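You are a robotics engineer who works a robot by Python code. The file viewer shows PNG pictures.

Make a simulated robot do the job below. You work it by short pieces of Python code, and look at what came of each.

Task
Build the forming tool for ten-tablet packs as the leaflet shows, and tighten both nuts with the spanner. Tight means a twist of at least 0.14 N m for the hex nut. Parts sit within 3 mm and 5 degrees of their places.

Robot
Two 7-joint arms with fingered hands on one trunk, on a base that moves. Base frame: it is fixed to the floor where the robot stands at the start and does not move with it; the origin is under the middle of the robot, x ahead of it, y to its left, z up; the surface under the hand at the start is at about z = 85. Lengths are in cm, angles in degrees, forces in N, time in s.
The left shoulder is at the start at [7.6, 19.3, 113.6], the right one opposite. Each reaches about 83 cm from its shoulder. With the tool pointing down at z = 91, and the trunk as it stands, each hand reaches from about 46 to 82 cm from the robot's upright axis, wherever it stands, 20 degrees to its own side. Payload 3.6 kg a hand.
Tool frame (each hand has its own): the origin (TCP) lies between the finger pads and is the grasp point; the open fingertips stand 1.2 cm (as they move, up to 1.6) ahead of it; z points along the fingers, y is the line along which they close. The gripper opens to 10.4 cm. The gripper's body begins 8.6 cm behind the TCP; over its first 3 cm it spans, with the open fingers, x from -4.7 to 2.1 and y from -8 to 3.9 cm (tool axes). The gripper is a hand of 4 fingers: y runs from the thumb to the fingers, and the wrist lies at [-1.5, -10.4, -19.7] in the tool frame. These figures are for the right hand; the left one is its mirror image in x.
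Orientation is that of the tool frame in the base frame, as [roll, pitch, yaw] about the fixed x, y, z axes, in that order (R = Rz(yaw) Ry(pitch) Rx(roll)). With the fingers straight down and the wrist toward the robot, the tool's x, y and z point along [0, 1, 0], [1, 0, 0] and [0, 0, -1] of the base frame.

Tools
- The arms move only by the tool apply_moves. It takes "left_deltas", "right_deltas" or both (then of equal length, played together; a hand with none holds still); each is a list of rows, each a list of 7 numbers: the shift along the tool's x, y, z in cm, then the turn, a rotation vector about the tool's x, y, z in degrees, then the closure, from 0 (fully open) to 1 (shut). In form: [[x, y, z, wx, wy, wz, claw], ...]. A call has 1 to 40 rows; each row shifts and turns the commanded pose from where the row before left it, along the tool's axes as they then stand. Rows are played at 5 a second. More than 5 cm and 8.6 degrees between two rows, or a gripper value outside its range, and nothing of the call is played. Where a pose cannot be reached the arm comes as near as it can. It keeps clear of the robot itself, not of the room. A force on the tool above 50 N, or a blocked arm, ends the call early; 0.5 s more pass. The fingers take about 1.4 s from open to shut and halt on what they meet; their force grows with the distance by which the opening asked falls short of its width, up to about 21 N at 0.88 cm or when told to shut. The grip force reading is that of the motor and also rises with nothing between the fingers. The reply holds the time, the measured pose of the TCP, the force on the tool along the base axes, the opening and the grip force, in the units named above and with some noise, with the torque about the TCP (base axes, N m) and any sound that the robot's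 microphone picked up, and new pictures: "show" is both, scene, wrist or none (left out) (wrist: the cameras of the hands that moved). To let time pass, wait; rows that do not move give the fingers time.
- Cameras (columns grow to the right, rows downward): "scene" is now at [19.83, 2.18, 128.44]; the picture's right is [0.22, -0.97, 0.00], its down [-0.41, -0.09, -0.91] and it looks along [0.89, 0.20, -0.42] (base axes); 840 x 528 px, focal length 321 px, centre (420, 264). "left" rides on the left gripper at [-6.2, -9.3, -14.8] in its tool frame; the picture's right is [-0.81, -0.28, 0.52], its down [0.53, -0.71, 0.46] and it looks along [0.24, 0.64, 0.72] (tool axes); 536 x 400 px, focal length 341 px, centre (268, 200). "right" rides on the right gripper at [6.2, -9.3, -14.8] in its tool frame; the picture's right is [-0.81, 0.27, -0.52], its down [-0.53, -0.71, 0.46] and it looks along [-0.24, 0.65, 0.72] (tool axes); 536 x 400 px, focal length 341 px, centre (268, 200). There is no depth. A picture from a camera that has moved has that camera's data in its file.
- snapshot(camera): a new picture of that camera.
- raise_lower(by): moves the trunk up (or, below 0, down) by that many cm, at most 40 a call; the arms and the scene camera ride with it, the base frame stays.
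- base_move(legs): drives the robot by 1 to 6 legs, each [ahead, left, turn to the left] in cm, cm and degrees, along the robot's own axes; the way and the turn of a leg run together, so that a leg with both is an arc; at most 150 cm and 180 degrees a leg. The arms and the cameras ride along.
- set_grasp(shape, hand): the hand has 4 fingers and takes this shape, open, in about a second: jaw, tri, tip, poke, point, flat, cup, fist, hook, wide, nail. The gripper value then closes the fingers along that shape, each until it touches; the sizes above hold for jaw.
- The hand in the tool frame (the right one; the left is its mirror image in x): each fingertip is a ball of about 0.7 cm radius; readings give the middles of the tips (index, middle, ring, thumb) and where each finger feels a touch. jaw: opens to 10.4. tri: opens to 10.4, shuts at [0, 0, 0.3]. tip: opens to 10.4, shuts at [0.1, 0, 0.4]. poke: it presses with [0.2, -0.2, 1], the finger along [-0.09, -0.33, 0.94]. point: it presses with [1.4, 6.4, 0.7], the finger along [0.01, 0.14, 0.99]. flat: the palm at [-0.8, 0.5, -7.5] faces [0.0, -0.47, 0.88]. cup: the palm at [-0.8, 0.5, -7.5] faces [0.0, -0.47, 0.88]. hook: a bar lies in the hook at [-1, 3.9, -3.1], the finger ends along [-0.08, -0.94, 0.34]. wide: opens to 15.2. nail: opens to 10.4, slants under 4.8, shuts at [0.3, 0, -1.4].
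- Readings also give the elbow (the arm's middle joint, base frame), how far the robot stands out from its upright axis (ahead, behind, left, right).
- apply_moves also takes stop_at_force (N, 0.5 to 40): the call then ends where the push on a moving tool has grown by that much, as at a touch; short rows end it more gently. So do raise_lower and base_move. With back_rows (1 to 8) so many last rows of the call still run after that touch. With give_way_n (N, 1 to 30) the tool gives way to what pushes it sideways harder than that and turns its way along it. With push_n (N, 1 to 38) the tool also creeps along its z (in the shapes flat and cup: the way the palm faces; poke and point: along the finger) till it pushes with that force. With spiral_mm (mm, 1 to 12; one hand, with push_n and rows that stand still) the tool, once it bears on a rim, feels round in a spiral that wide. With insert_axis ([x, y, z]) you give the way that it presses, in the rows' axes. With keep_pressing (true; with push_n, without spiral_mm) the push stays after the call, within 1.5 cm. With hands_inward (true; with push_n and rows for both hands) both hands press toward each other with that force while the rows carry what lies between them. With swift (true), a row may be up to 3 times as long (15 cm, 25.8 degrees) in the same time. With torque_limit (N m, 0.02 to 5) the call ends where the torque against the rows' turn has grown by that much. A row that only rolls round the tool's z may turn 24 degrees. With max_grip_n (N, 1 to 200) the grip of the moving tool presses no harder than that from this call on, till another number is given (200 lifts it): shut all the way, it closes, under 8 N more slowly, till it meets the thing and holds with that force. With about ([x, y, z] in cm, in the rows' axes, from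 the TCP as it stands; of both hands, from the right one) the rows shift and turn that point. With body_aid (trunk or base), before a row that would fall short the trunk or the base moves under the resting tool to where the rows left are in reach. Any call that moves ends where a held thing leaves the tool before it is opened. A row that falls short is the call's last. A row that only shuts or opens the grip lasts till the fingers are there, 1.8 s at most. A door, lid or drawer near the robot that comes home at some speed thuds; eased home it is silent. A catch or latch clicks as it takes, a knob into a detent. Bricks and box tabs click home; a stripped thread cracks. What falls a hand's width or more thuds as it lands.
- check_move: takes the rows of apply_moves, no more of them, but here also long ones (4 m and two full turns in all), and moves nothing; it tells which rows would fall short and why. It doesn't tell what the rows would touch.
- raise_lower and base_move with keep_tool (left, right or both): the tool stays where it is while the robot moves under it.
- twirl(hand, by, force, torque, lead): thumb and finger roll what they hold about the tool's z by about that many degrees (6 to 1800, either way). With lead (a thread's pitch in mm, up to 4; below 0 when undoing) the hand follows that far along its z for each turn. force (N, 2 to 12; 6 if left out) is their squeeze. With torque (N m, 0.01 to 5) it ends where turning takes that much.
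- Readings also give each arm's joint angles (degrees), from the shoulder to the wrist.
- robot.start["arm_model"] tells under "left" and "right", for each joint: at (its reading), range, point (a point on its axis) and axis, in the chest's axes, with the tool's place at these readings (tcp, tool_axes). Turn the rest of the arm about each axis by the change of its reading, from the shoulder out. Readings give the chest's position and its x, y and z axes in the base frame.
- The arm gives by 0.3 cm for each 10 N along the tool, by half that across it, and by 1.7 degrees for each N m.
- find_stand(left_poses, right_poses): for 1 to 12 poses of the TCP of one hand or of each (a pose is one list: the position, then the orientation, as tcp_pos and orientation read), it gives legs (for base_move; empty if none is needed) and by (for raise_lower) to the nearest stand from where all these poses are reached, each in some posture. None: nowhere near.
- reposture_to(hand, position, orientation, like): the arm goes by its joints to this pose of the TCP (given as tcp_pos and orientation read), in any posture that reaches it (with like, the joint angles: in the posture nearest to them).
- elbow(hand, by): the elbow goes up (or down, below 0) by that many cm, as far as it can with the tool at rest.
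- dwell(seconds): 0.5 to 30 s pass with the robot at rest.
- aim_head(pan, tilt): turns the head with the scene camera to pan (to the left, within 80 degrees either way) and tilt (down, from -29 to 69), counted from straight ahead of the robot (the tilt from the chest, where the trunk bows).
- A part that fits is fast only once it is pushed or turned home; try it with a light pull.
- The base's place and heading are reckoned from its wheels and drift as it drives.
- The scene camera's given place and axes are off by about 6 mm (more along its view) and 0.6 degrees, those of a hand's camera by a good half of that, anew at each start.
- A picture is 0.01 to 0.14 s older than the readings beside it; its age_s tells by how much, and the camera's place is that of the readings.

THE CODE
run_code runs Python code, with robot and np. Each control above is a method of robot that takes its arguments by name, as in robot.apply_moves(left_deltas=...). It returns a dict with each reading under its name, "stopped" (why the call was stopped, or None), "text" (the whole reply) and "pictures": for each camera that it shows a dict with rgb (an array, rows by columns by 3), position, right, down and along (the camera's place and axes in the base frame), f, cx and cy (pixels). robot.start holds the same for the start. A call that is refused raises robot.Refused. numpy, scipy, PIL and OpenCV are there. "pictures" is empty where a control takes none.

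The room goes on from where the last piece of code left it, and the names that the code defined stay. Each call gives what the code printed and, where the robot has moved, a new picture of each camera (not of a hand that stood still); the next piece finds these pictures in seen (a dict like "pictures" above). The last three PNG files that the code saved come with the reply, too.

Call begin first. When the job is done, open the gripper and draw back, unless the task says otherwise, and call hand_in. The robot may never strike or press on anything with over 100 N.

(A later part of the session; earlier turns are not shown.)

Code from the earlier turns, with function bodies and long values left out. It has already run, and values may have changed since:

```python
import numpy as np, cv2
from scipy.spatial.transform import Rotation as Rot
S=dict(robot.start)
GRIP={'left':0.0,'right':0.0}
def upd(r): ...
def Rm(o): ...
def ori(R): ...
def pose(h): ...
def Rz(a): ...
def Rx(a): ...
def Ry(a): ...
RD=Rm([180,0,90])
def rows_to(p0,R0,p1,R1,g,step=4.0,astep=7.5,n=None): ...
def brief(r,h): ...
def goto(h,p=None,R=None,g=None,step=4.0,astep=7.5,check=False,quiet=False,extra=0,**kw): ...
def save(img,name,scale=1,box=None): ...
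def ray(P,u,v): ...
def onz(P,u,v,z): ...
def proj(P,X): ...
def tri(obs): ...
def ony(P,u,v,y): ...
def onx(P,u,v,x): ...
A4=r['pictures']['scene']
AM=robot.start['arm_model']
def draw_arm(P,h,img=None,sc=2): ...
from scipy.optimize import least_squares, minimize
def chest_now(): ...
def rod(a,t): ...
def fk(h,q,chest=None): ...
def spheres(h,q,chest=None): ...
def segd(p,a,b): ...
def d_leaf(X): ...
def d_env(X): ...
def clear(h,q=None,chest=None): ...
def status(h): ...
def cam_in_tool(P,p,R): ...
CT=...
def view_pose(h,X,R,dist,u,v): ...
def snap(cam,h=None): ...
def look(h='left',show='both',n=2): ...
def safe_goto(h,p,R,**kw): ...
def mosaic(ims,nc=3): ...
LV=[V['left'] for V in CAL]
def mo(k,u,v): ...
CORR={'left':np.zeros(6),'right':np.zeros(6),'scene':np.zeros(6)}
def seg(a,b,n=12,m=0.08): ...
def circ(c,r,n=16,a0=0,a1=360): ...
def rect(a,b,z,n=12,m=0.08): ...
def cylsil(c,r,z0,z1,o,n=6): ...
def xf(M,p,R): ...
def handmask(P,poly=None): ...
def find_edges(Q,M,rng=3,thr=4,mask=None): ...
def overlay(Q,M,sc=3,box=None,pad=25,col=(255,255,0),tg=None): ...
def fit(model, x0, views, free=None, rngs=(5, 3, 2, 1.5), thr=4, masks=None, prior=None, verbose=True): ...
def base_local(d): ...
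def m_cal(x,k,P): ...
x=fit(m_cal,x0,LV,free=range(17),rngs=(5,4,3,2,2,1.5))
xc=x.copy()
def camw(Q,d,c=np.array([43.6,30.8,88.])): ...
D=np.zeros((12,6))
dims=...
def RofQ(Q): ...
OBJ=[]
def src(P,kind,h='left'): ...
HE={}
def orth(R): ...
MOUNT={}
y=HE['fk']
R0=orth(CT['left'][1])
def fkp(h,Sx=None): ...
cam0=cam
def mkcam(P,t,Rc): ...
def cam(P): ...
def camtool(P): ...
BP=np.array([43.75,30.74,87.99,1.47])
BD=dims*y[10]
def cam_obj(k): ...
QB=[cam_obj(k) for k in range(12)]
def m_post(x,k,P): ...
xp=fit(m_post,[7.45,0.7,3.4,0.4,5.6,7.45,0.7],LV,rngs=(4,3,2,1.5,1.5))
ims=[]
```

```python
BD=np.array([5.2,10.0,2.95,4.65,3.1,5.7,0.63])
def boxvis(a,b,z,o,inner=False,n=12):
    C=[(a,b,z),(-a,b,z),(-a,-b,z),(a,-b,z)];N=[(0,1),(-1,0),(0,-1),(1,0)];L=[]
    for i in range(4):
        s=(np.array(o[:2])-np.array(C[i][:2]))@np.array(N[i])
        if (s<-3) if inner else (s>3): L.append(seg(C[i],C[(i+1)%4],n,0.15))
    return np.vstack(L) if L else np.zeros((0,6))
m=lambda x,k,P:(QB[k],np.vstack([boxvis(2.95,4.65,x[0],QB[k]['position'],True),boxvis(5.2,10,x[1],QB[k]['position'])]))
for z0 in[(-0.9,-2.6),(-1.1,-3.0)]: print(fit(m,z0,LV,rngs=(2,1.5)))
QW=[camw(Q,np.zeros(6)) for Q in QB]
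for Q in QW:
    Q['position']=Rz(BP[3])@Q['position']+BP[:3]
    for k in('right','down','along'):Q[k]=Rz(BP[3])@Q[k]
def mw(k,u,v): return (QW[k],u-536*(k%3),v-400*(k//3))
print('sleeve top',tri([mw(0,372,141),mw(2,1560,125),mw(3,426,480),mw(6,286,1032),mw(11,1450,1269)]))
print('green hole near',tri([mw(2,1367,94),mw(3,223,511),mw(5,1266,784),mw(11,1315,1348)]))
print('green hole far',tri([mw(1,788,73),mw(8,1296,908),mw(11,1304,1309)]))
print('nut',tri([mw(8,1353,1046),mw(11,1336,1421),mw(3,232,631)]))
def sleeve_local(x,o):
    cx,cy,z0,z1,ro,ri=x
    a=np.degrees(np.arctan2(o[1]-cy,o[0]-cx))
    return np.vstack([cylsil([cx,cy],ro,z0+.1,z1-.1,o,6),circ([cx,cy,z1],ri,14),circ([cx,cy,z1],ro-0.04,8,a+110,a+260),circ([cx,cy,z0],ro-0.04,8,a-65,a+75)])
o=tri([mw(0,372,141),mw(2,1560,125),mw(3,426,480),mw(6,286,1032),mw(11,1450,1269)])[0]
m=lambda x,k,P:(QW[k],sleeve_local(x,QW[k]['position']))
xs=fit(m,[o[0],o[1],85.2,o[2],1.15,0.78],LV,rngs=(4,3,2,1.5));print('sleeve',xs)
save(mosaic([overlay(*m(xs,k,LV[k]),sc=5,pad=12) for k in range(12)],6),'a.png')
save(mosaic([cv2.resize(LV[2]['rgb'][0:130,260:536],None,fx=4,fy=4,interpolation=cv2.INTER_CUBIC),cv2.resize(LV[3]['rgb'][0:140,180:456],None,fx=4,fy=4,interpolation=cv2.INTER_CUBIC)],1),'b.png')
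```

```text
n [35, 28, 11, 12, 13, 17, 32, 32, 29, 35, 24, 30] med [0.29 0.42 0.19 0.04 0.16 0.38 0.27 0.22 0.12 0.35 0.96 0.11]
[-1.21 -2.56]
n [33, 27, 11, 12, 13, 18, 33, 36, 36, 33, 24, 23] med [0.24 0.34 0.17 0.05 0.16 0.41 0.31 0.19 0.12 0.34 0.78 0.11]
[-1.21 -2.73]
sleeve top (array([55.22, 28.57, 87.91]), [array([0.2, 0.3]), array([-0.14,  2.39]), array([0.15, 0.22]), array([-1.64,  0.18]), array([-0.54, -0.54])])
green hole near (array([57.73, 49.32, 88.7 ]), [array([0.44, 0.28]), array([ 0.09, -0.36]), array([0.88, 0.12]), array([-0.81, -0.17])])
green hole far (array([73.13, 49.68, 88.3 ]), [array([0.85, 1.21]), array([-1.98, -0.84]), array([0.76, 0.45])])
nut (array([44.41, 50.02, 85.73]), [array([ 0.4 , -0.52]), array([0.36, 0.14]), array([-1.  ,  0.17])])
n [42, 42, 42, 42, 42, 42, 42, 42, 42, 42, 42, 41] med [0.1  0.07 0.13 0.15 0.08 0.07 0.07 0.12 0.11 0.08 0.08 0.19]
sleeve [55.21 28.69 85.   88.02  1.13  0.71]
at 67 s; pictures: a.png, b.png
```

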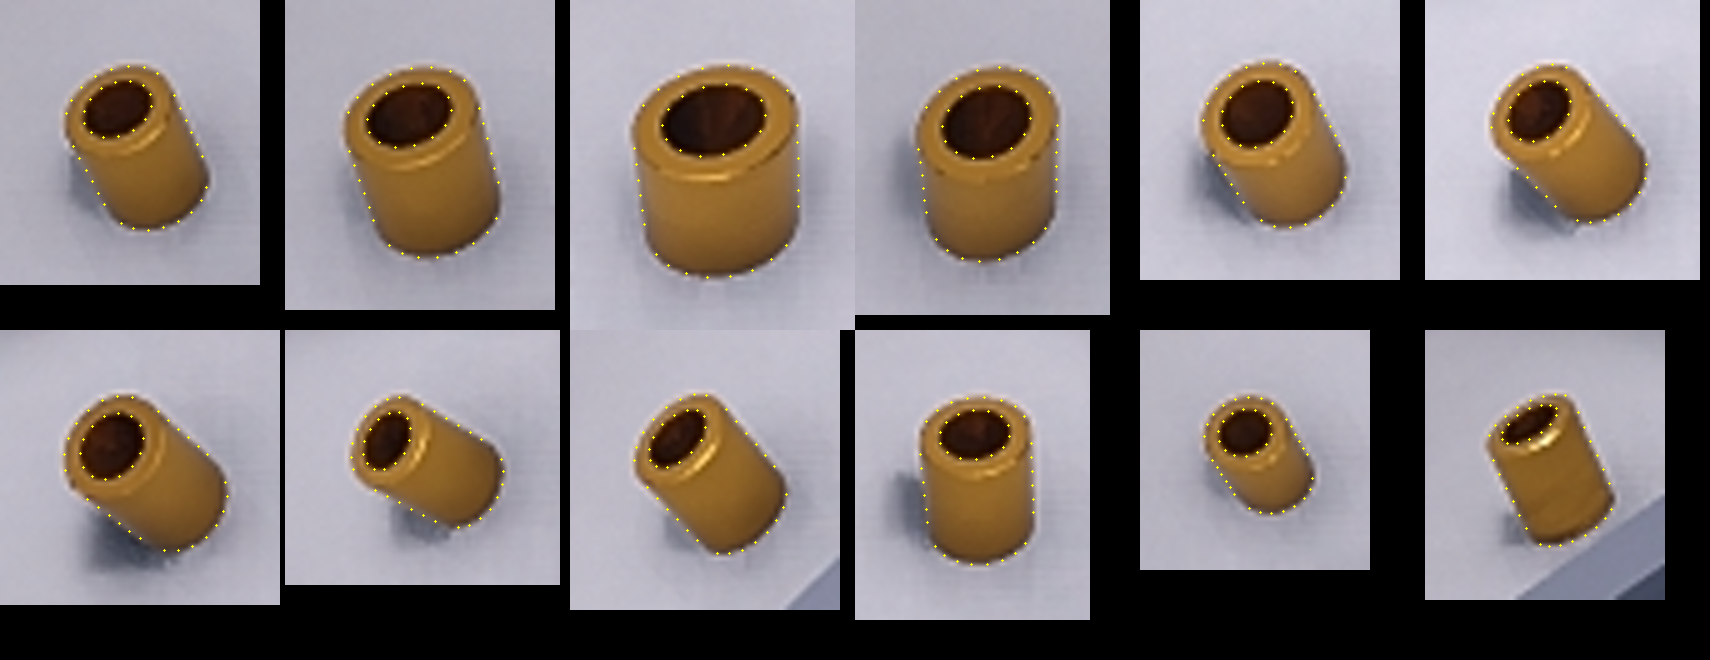

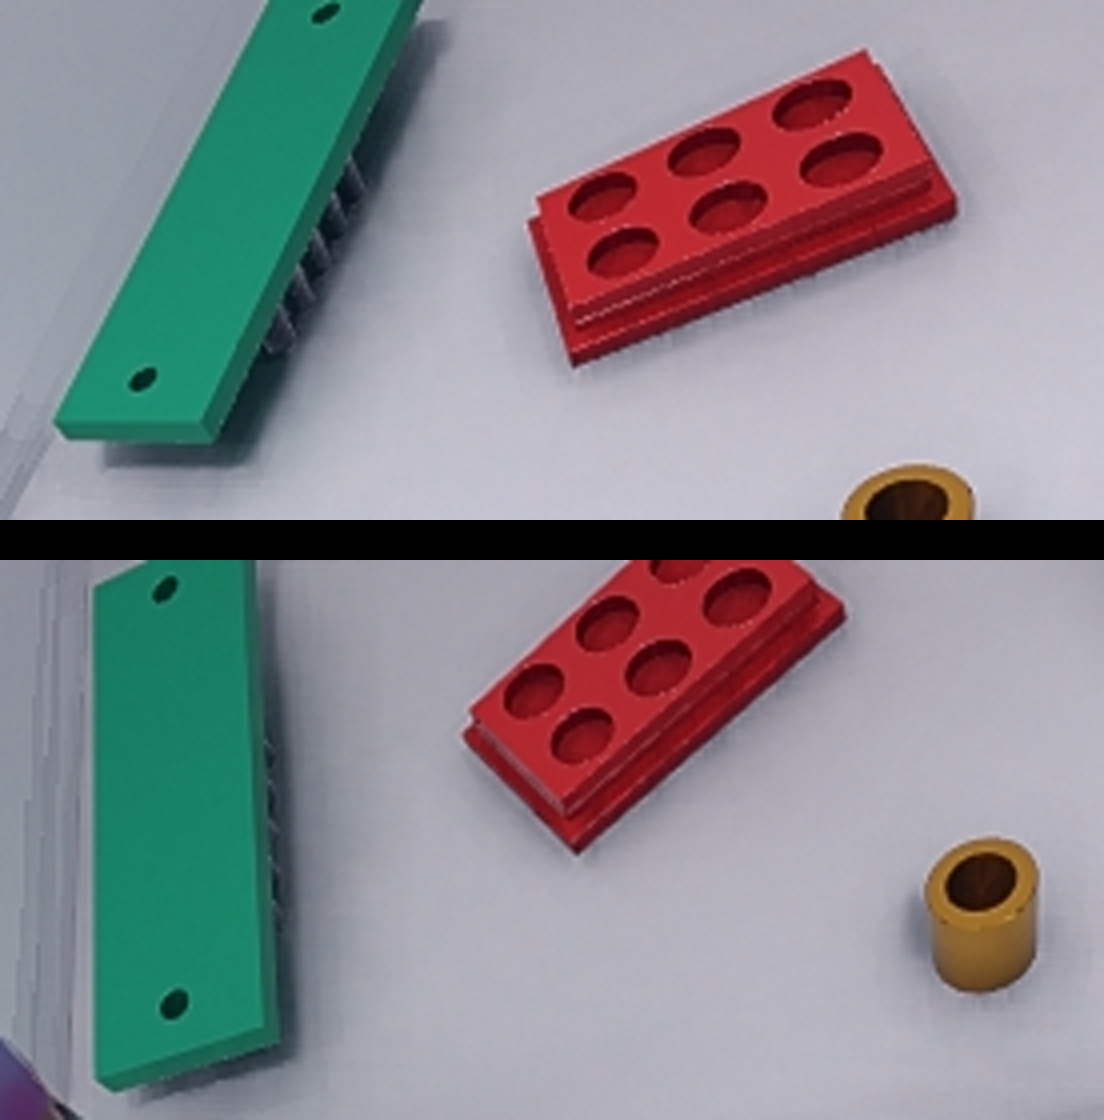

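```python
def pose(h): return fkp(h)
safe_goto('left',[38,30,112],Rz(-30)@RD);status('left')
upd(robot.aim_head(pan=52,tilt=18))
def tips(h,Sx=None): return np.array((Sx or S)[h+'_fingertips'],float)
def draw_tips(Q,T,p=np.zeros(3),R=np.eye(3),sc=2,box=None):
    im=Q['rgb'] if box is None else Q['rgb'][box[1]:box[3],box[0]:box[2]];b=np.array(box[:2]) if box is not None else np.zeros(2)
    im=cv2.resize(np.ascontiguousarray(im),None,fx=sc,fy=sc,interpolation=cv2.INTER_CUBIC)
    for t in T:
        X=p+R@t;d=X-Q['position'];d/=np.linalg.norm(d);a=np.cross(d,[0.3,0.2,1]);a/=np.linalg.norm(a);c=np.cross(d,a)
        for th in np.linspace(0,6.283,20):
            u=(proj(Q,X+0.7*(a*np.cos(th)+c*np.sin(th)))-b+0.5)*sc-0.5;cv2.circle(im,(int(round(u[0])),int(round(u[1]))),1,(255,255,0),-1)
    return im
ims=[];ims2=[];SH={}
for shape,gs in [('jaw',[0.47]),('tri',[0.47,0.8]),('tip',[0.8]),('nail',[0.7,0.9])]:
    upd(robot.set_grasp(shape=shape,hand='left'));GRIP['left']=0
    for g in gs:
        goto('left',g=g,quiet=True);V=look();SH[shape,g]=V
        print(shape,g,S['left_opening'],S['left_fingertips'])
        p,R=pose('left');Q=cam(V['scene']);u=proj(Q,p).astype(int)
        ims.append(draw_tips(Q,tips('left'),p,R,3,(u[0]-90,u[1]-130,u[0]+90,u[1]+30)))
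        ims2.append(draw_tips(camtool(V['left']),tips('left'),sc=2.5,box=(130,120,370,380)))
save(mosaic(ims),'a.png');save(mosaic(ims2),'b.png')
```

```text
left pos [37.85, 29.91, 112.02] ori [-180.0, 0.0, 59.8] F [-1.4, 1.3, -0.3] T [-0.01, 0.01, 0.01] open 10.4 gf 0.0 stopped None
  q [10.8, 98.6, 46.5, 110.9, 109.1, -74.9, -0.9] elbow [5.14, 47.17, 120.21] {'leaf': (24.8, 'hand3'), 'lwall': (6.1, 'elbow'), 'bwall': (53.6, 'hand3'), 'table': (30.4, 'hand3')}
jaw 0.47 5.54 [[-0.63, 3.54, 0.42], [1.08, 3.45, 0.34], [2.63, 3.51, 0.01], [-0.02, -3.5, 0.31]]
tri 0.47 5.45 [[-0.79, 3.37, 0.38], [0.9, 3.44, 0.36], [2.44, -0.7, -5.47], [-0.04, -3.62, 0.29]]
tri 0.8 1.93 [[-0.91, 1.82, 0.37], [0.86, 1.65, 0.39], [2.44, -0.7, -5.47], [-0.03, -1.78, 0.32]]
tip 0.8 2.11 [[0.05, 1.65, 0.47], [0.89, -0.37, -4.7], [2.44, -0.7, -5.47], [0.0, -1.82, 0.34]]
nail 0.7 3.18 [[-0.21, 2.31, -1.33], [0.89, -0.37, -4.7], [2.44, -0.7, -5.47], [-0.14, -2.41, -1.47]]
nail 0.9 1.01 [[-0.31, 1.21, -1.31], [0.88, -0.44, -4.62], [2.44, -0.7, -5.47], [-0.33, -1.44, -1.46]]
at 87 s; pictures: scene, left, a.png, b.png
```

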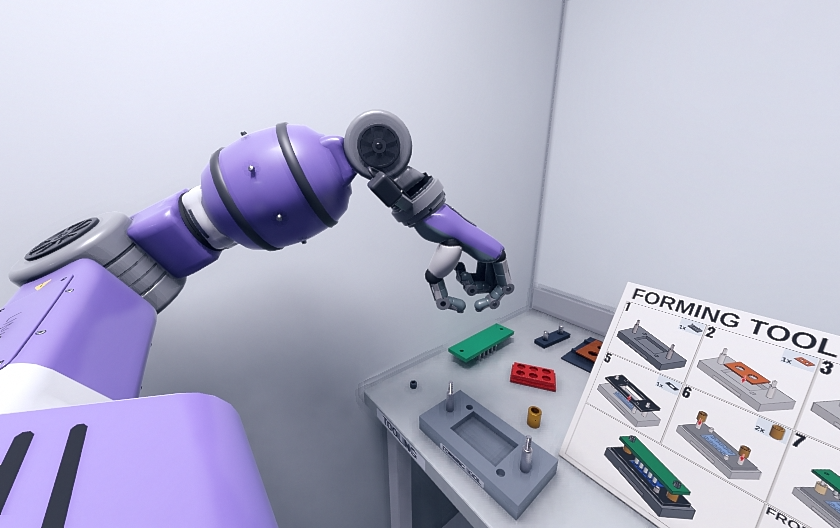

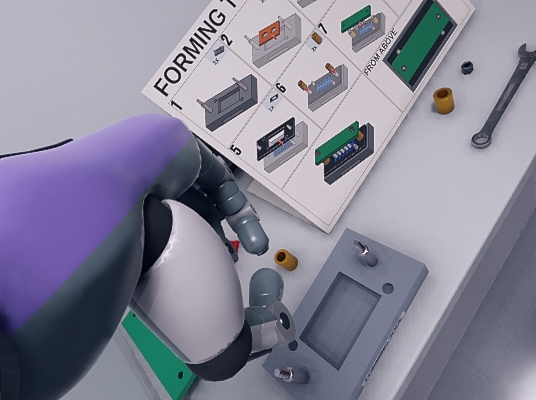

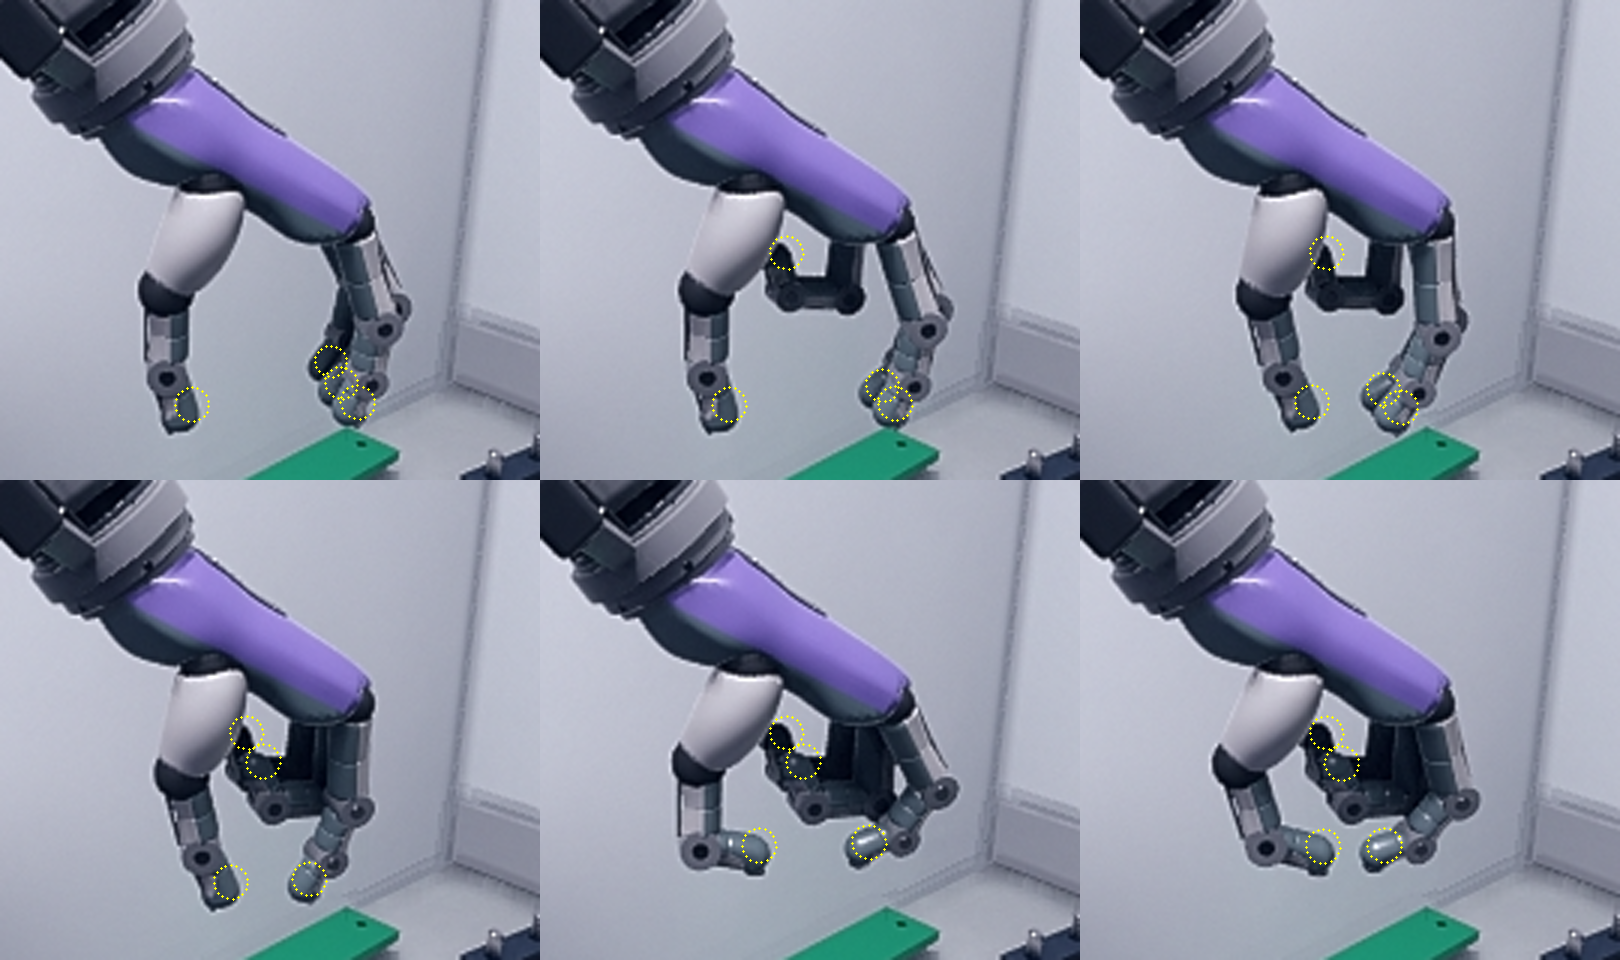

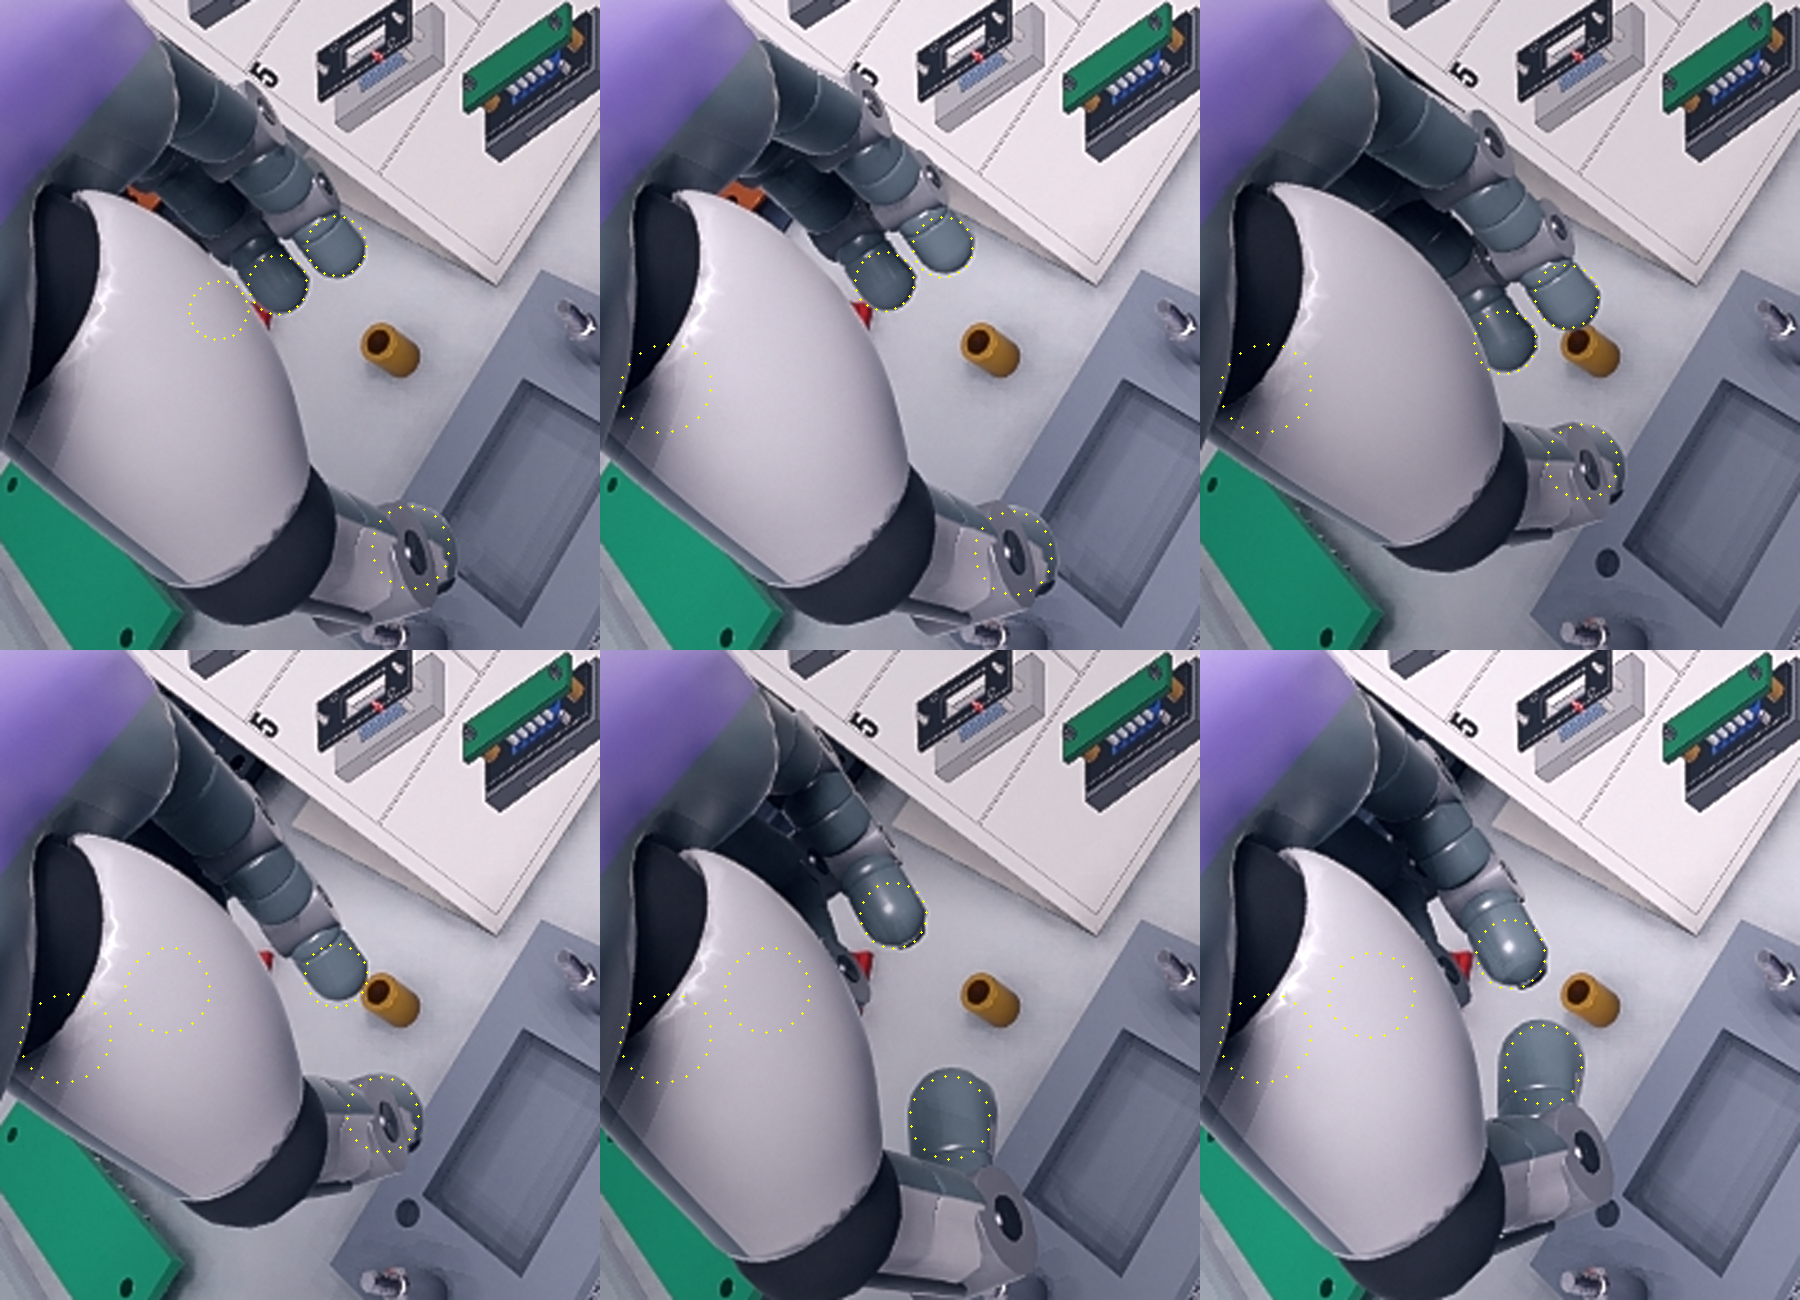

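```python
upd(robot.set_grasp(shape='tri',hand='left'));GRIP['left']=0
SV=[]
for pan,tilt in [(0,30),(10,60),(40,45),(70,25),(70,60),(35,10)]:
    r=upd(robot.aim_head(pan=pan,tilt=tilt));P=look(show='scene')['scene'];SV.append(P)
def base_full(o,pocket=True):
    L=[rect(BD[0],BD[1],0,16),circ([BD[4],BD[5],0],BD[6]),circ([-BD[4],-BD[5],0],BD[6])]
    if pocket:L.append(rect(BD[2],BD[3],0,14))
    for s in(1,-1):L+=[cylsil([0,s*7.6],0.7,0.5,3.5,o,5),cylsil([0,s*7.6],0.4,4.2,5.6,o,4)]
    return np.vstack(L)
def base_w(bp,Q,**kw):
    R=Rz(bp[3]);return xf(base_full(R.T@(Q['position']-bp[:3]),**kw),np.array(bp[:3]),R)
def m_sc(x,k,P):
    Q=cam0(P,x);return Q,base_w(BP,Q)
xs=fit(m_sc,np.zeros(6),SV,rngs=(7,5,3,2,1.5),prior=lambda x:x*0.3);print(xs);CORR['scene']=xs
save(mosaic([overlay(*m_sc(xs,k,SV[k]),sc=3,pad=10) for k in range(6)],3),'a.png')
upd(robot.aim_head(pan=0,tilt=69))
TR=[];KN=[]
for by in [-6,-6,-6]:
    r=upd(robot.raise_lower(by=by,keep_tool='both'));c,Rc=chest_now();TR.append((c[2],c[0]-S['robot x, y, heading'][0],np.degrees(np.arctan2(Rc[0,2],Rc[2,2]))));print(TR[-1],S['stands out'],r['stopped'],S['left_tcp_pos'])
    KN.append(snap('scene'))
save(mosaic(KN,2),'b.png')
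```

```text
n [171, 179, 180, 180, 176, 127] med [0.19 0.16 0.08 0.19 0.14 0.14]
[ 0.27 -0.18  0.61  0.02  0.44  0.34]
(np.float64(110.19), np.float64(6.619999999999999), np.float64(33.167261027641636)) [51.7, 28.0, 55.9, 55.9] None [37.96, 29.89, 112.14]
(np.float64(104.38), np.float64(7.64), np.float64(36.2430566794239)) [51.7, 29.0, 54.9, 55.4] None [37.82, 29.92, 112.15]
(np.float64(100.65), np.float64(8.6), np.float64(38.255372069410136)) [51.6, 29.5, 53.9, 54.5] None [37.92, 29.99, 112.1]
at 106 s; pictures: scene, left, a.png, b.png
```

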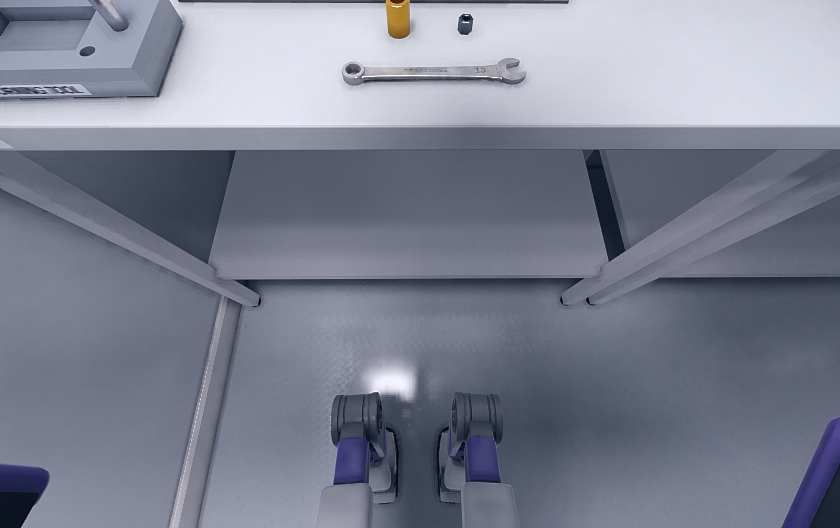

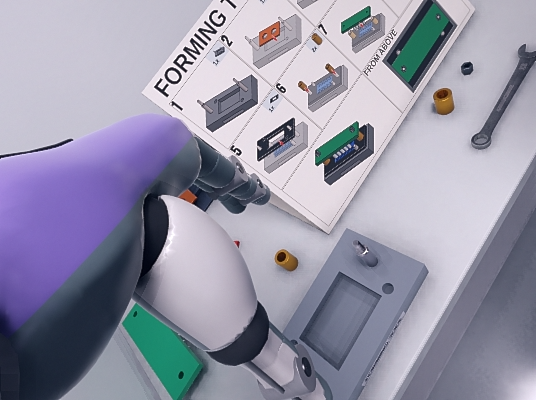

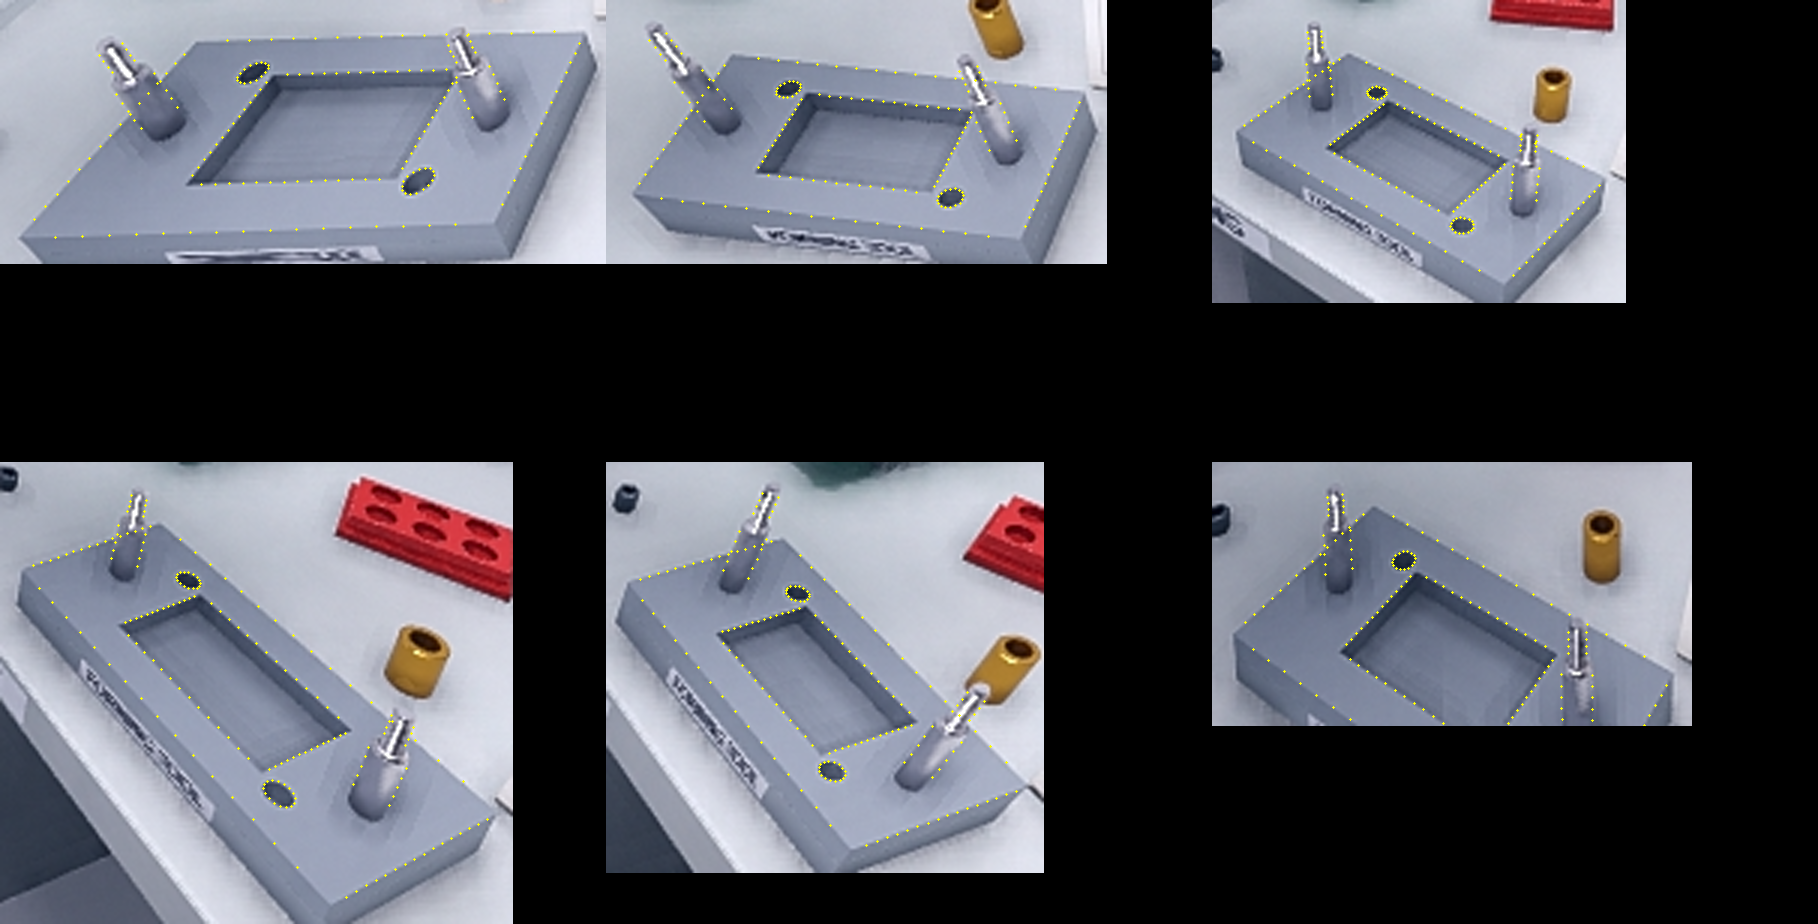

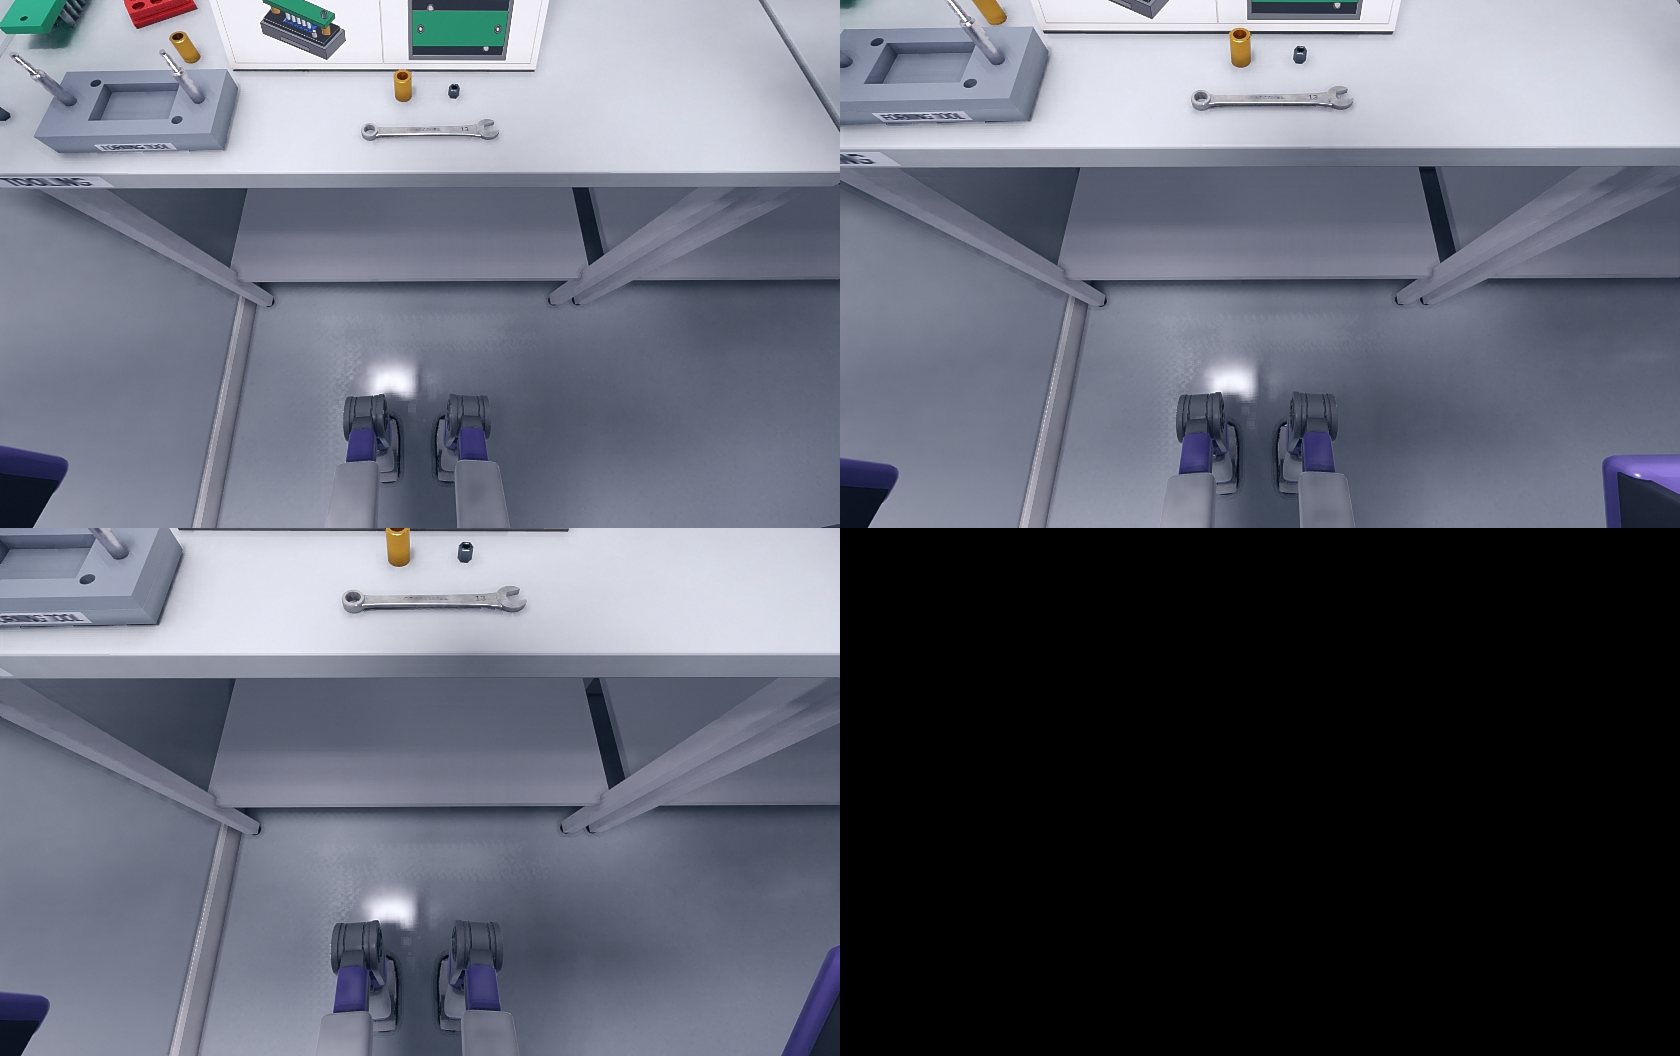

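```python
print('shelf',tri([(cam(KN[0]),420,281),(cam(KN[2]),423,277),(A4,420,298)])[0], tri([(cam(KN[0]),240,281),(cam(KN[2]),218,277),(A4,266,299),(cam(SV[2]),0,0)][:3]))
r=upd(robot.raise_lower(by=15,keep_tool='both'));print(S['chest position'])
for R,p in [(Rz(110)@RD,[30,-38,104]),(Rz(130)@RD,[28,-36,104])]:
    goto('right',p,R,check=True)
if safe_goto('right',[28,-36,104],Rz(120)@RD):
    V=look('right');Q=cam(V['right']);im=cv2.resize(Q['rgb'],None,fx=2.5,fy=2.5,interpolation=cv2.INTER_CUBIC)
    bx,by=S['robot x, y, heading'][:2]
    for z in range(40,116,5):
        for x in range(-20,21,5):
            u=proj(Q,[bx+x,by,z])*2.5;cv2.circle(im,(int(u[0]),int(u[1])),4 if (x==0 or z==85) else 2,(255,0,0) if x==0 else (255,255,0),-1)
    save(im,'a.png')
```

```text
shelf [39.8  -2.88 31.67] (array([42.97, 52.29, 21.93]), [array([-1.21, -0.46]), array([0.41, 0.86]), array([ 0.76, -0.3 ])])
[-0.35, -2.94, 114.54]
right hand would fall short: row 4, 5, 6, 7, 8, 9, 10, 11, 12, 13, 14, 15 (row 4: joint 7 at its end (1 is at the shoulder); short by 0.7 cm and 7.0 degrees; another posture of the arm reaches the last pose; with body_aid the robot looks for a place from which the rows are in reach)
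right fingertips at the last pose, as now bent (base frame): [[27.4, -32.8, 103.8], [29.0, -32.1, 103.7], [30.6, -31.5, 104.1], [32.0, -43.6, 103.9]]
right hand would fall short: row 4, 5, 6, 7, 8, 9, 10, 11, 12, 13, 14, 15, 16, 17, 18 (row 4: joint 7 at its end (1 is at the shoulder); short by 0.7 cm and 7.0 degrees; another posture of the arm reaches the last pose; with body_aid the robot looks for a place from which the rows are in reach)
right fingertips at the last pose, as now bent (base frame): [[23.8, -31.9, 103.7], [25.0, -30.8, 103.6], [26.3, -29.7, 104.0], [31.7, -40.5, 103.8]]
NOT OK [ 28 -36 104] [-180.    0. -150.] right hand would fall short: row 4, 5, 6, 7, 8, 9, 10, 11, 12, 13, 14, 15, 16, 17 (row 4: joint 7 at its end (1 is at the shoulder); short by 0.7 cm and 7.0 degrees; another posture of the arm reaches the last pose; with body_aid the robot looks for a place from which the rows are in reach)
at 109 s; pictures: scene
```

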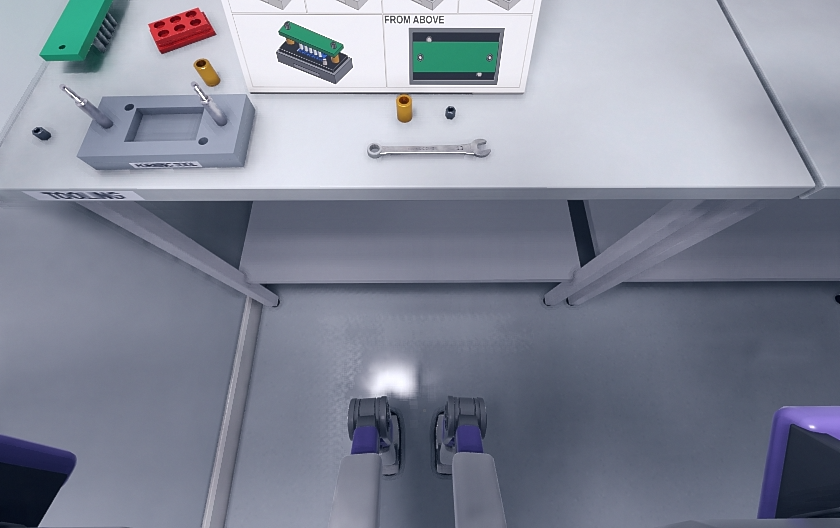

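```python
TRK=np.array([(100.65,8.6,38.26),(104.38,7.64,36.24),(110.19,6.62,33.17),(114.5,5.95,30.48),(115.6,5.62,29.8),(120.4,4.55,25.75),(130.9,-0.85,8.95)])
def chest_at(bx,by,hd,z):
    dx=np.interp(z,TRK[:,0],TRK[:,1]);pt=np.interp(z,TRK[:,0],TRK[:,2])
    return np.array([bx,by,0])+Rz(hd)@np.array([dx,0,z]),Rz(hd)@Ry(pt)
def ik(h,p,R,q0,chest=None,E=None,it=60):
    chest=chest or chest_now();q=np.array(q0,float);lo,hi=np.array(AM[h]['range']).T
    for i in range(it):
        pf,Rf,pts,ax=fk(h,q,chest)
        e=np.r_[p-pf,Rot.from_matrix(R@orth(Rf).T).as_rotvec()*20]
        J=np.vstack([np.cross(ax,pf-pts).T,ax.T*20])
        if E is not None and i<it-12:
            Je=np.cross(ax,pts[3]-pts).T;Je[:,3:]=0;J2=np.vstack([J,0.1*Je]);e2=np.r_[e,0.1*(E-pts[3])]
        else:J2,e2=J,e
        dq=np.degrees(np.linalg.solve(J2.T@J2+0.3*np.eye(7),J2.T@e2));m=np.abs(dq).max()
        if m>25:dq*=25/m
        q=q+dq
        if m<0.01 and (E is None or i>=it-12):break
    q=(q+180)%360-180
    return q,np.linalg.norm(e)
def jmargin(h,q):
    lo,hi=np.array(AM[h]['range']).T;return np.minimum(q-lo,hi-q)
def elbow_circle(h,p,R,chest):
    W=p+R@np.array([-1.5 if h=='right' else 1.5,-10.4,-19.7]);Sh=chest[0]+chest[1]@np.array(AM[h]['point'][1])
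    d=np.linalg.norm(W-Sh);a,b=31.34,28.95
    if d>a+b-0.3:return None
    u=(W-Sh)/d;t=(a*a-b*b+d*d)/(2*d);r=np.sqrt(max(a*a-t*t,0))
    up=np.array([0,0,1])-u*u[2];up/=np.linalg.norm(up);out=np.cross(up,u)*(1 if h=='left' else -1)
    return lambda s:Sh+u*t+r*(np.cos(np.radians(s))*out+np.sin(np.radians(s))*up)
def postures(h,p,R,chest=None,sw=range(-75,76,15),q0=None,allb=False):
    chest=chest or chest_now();p=np.array(p,float);C=elbow_circle(h,p,R,chest);out=[]
    if C is None:return out
    q=np.array(q0 if q0 is not None else S[h+'_joint angles'])
    for s in sw:
        q1,e=ik(h,p,R,q,chest,C(s),it=40)
        if e<0.1:
            q=q1;out.append((s,q1))
    return out
def show_post(h,p,R,chest=None,**kw):
    chest=chest or chest_now()
    for s,q in postures(h,p,R,chest,**kw):
        c=clear(h,q,chest);print(s,np.round(q),'jm',round(jmargin(h,q).min()),'E',np.round(fk(h,q,chest)[2][3]),{k:v for k,v in c.items() if v[0]<10})
print(S['right_joint angles'],S['left_joint angles'])
show_post('right',[28,-36,104],Rz(120)@RD)
show_post('right',[36,-36,104],RD)
```

```text
[149.6, 86.5, -80.2, 118.4, -89.2, 92.2, -147.9] [11.4, 99.2, 47.9, 110.1, 109.8, -75.9, -0.9]
-75 [ 76.  38.  14. 105. -57. 150. 137.] jm -35 E [ 21. -42.  98.] {}
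-60 [ 73.  49.   6. 105. -57. 139. 125.] jm -24 E [ 17. -46. 101.] {}
-45 [ 73.  61.  -3. 105. -55. 129. 116.] jm -14 E [ 14. -49. 104.] {}
-30 [ 78.  72. -18. 105. -52. 119. 107.] jm -4 E [ 11. -52. 108.] {}
-15 [108.  81. -57. 105. -47. 110.  98.] jm 5 E [  9. -53. 114.] {}
0 [-180.   79. -138.  105.  -41.  101.   89.] jm -114 E [  7. -53. 119.] {}
15 [-160.   69. -167.  105.  -33.   94.   79.] jm -94 E [  6. -51. 125.] {}
30 [-157.   58. -179.  105.  -25.   88.   68.] jm -91 E [  7. -49. 130.] {}
45 [-158.   46.  172.  105.  -15.   83.   57.] jm -92 E [  8. -45. 134.] {}
60 [-161.   35.  164.  105.   -5.   81.   44.] jm -95 E [  9. -41. 138.] {}
75 [-166.   24.  157.  105.    5.   81.   32.] jm -100 E [ 12. -36. 140.] {}
-75 [-111.  144. -162.  131. -131.  133. -165.] jm -45 E [ 19. -41.  96.] {}
-60 [-116.  132. -166.  131. -120.  122. -155.] jm -50 E [ 15. -46.  98.] {}
-45 [-121.  119. -169.  131. -111.  109. -148.] jm -55 E [ 11. -50. 102.] {}
-30 [-128.  106. -170.  131. -105.   96. -143.] jm -62 E [  7. -52. 107.] {}
-15 [-156.   93. -149.  131. -100.   82. -140.] jm -90 E [  4. -53. 113.] {}
0 [  59.  101.  -12.  131.  -95.   68. -138.] jm 13 E [  1. -53. 119.] {}
15 [  50.  113.  -11.  131.  -90.   54. -138.] jm 13 E [  0. -51. 126.] {}
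30 [  45.  126.  -13.  131.  -84.   40. -139.] jm 13 E [ -0. -48. 132.] {}
45 [  40.  139.  -17.  131.  -75.   26. -143.] jm 8 E [  0. -43. 137.] {}
60 [  35.  152.  -21.  131.  -53.   13. -161.] jm -5 E [  2. -38. 141.] {}
75 [ 29. 164. -26. 131.  27.   9. 124.] jm -17 E [  5. -32. 143.] {}
at 109 s; pictures: none, as the robot has not moved
```

```python
for p,R in [([30,25,103],Rz(-130)@RD),([30,25,103],Rz(-110)@RD),([26,25,103],Rz(-130)@Ry(-20)@RD)]:
    goto('left',p,R,check=True)
if safe_goto('left',[27,25,103],Rz(-125)@Ry(-20)@RD):
    status('left')
    V=look('left');Q=cam(V['left']);im=cv2.resize(Q['rgb'],None,fx=2.5,fy=2.5,interpolation=cv2.INTER_CUBIC)
    bx,by=S['robot x, y, heading'][:2]
    for z in range(40,116,5):
        for x in range(-20,21,5):
            u=proj(Q,[bx+x,by,z])*2.5;cv2.circle(im,(int(u[0]),int(u[1])),4 if (x==0 or z==85) else 2,(255,0,0) if x==0 else (255,255,0),-1)
    save(im,'a.png')
```

```text
every row is in reach
left fingertips at the last pose, as now bent (base frame): [[25.7, 21.5, 102.6], [26.7, 20.0, 102.6], [32.3, 24.0, 108.5], [33.7, 29.6, 102.8]]
every row is in reach
left fingertips at the last pose, as now bent (base frame): [[27.2, 20.3, 102.7], [28.6, 19.2, 102.7], [32.5, 24.9, 108.6], [31.9, 30.6, 102.9]]
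every row is in reach
left fingertips at the last pose, as now bent (base frame): [[21.8, 21.6, 104.6], [22.8, 20.2, 104.7], [29.4, 25.4, 108.0], [29.4, 29.2, 100.9]]
left pos [26.86, 25.03, 102.98] ori [159.6, -0.2, -35.2] F [-0.1, -0.5, -0.4] T [0.02, 0.01, -0.05] open 10.28 gf 0.0 stopped None
  q [-11.7, 106.1, 40.8, 101.7, 157.2, -98.4, -101.5] elbow [9.97, 45.8, 119.68] {'leaf': (27.1, 'wrist'), 'lwall': (7.3, 'elbow'), 'bwall': (54.1, 'wrist'), 'table': (20.6, 'hand5')}
at 112 s; pictures: scene, left, a.png
```

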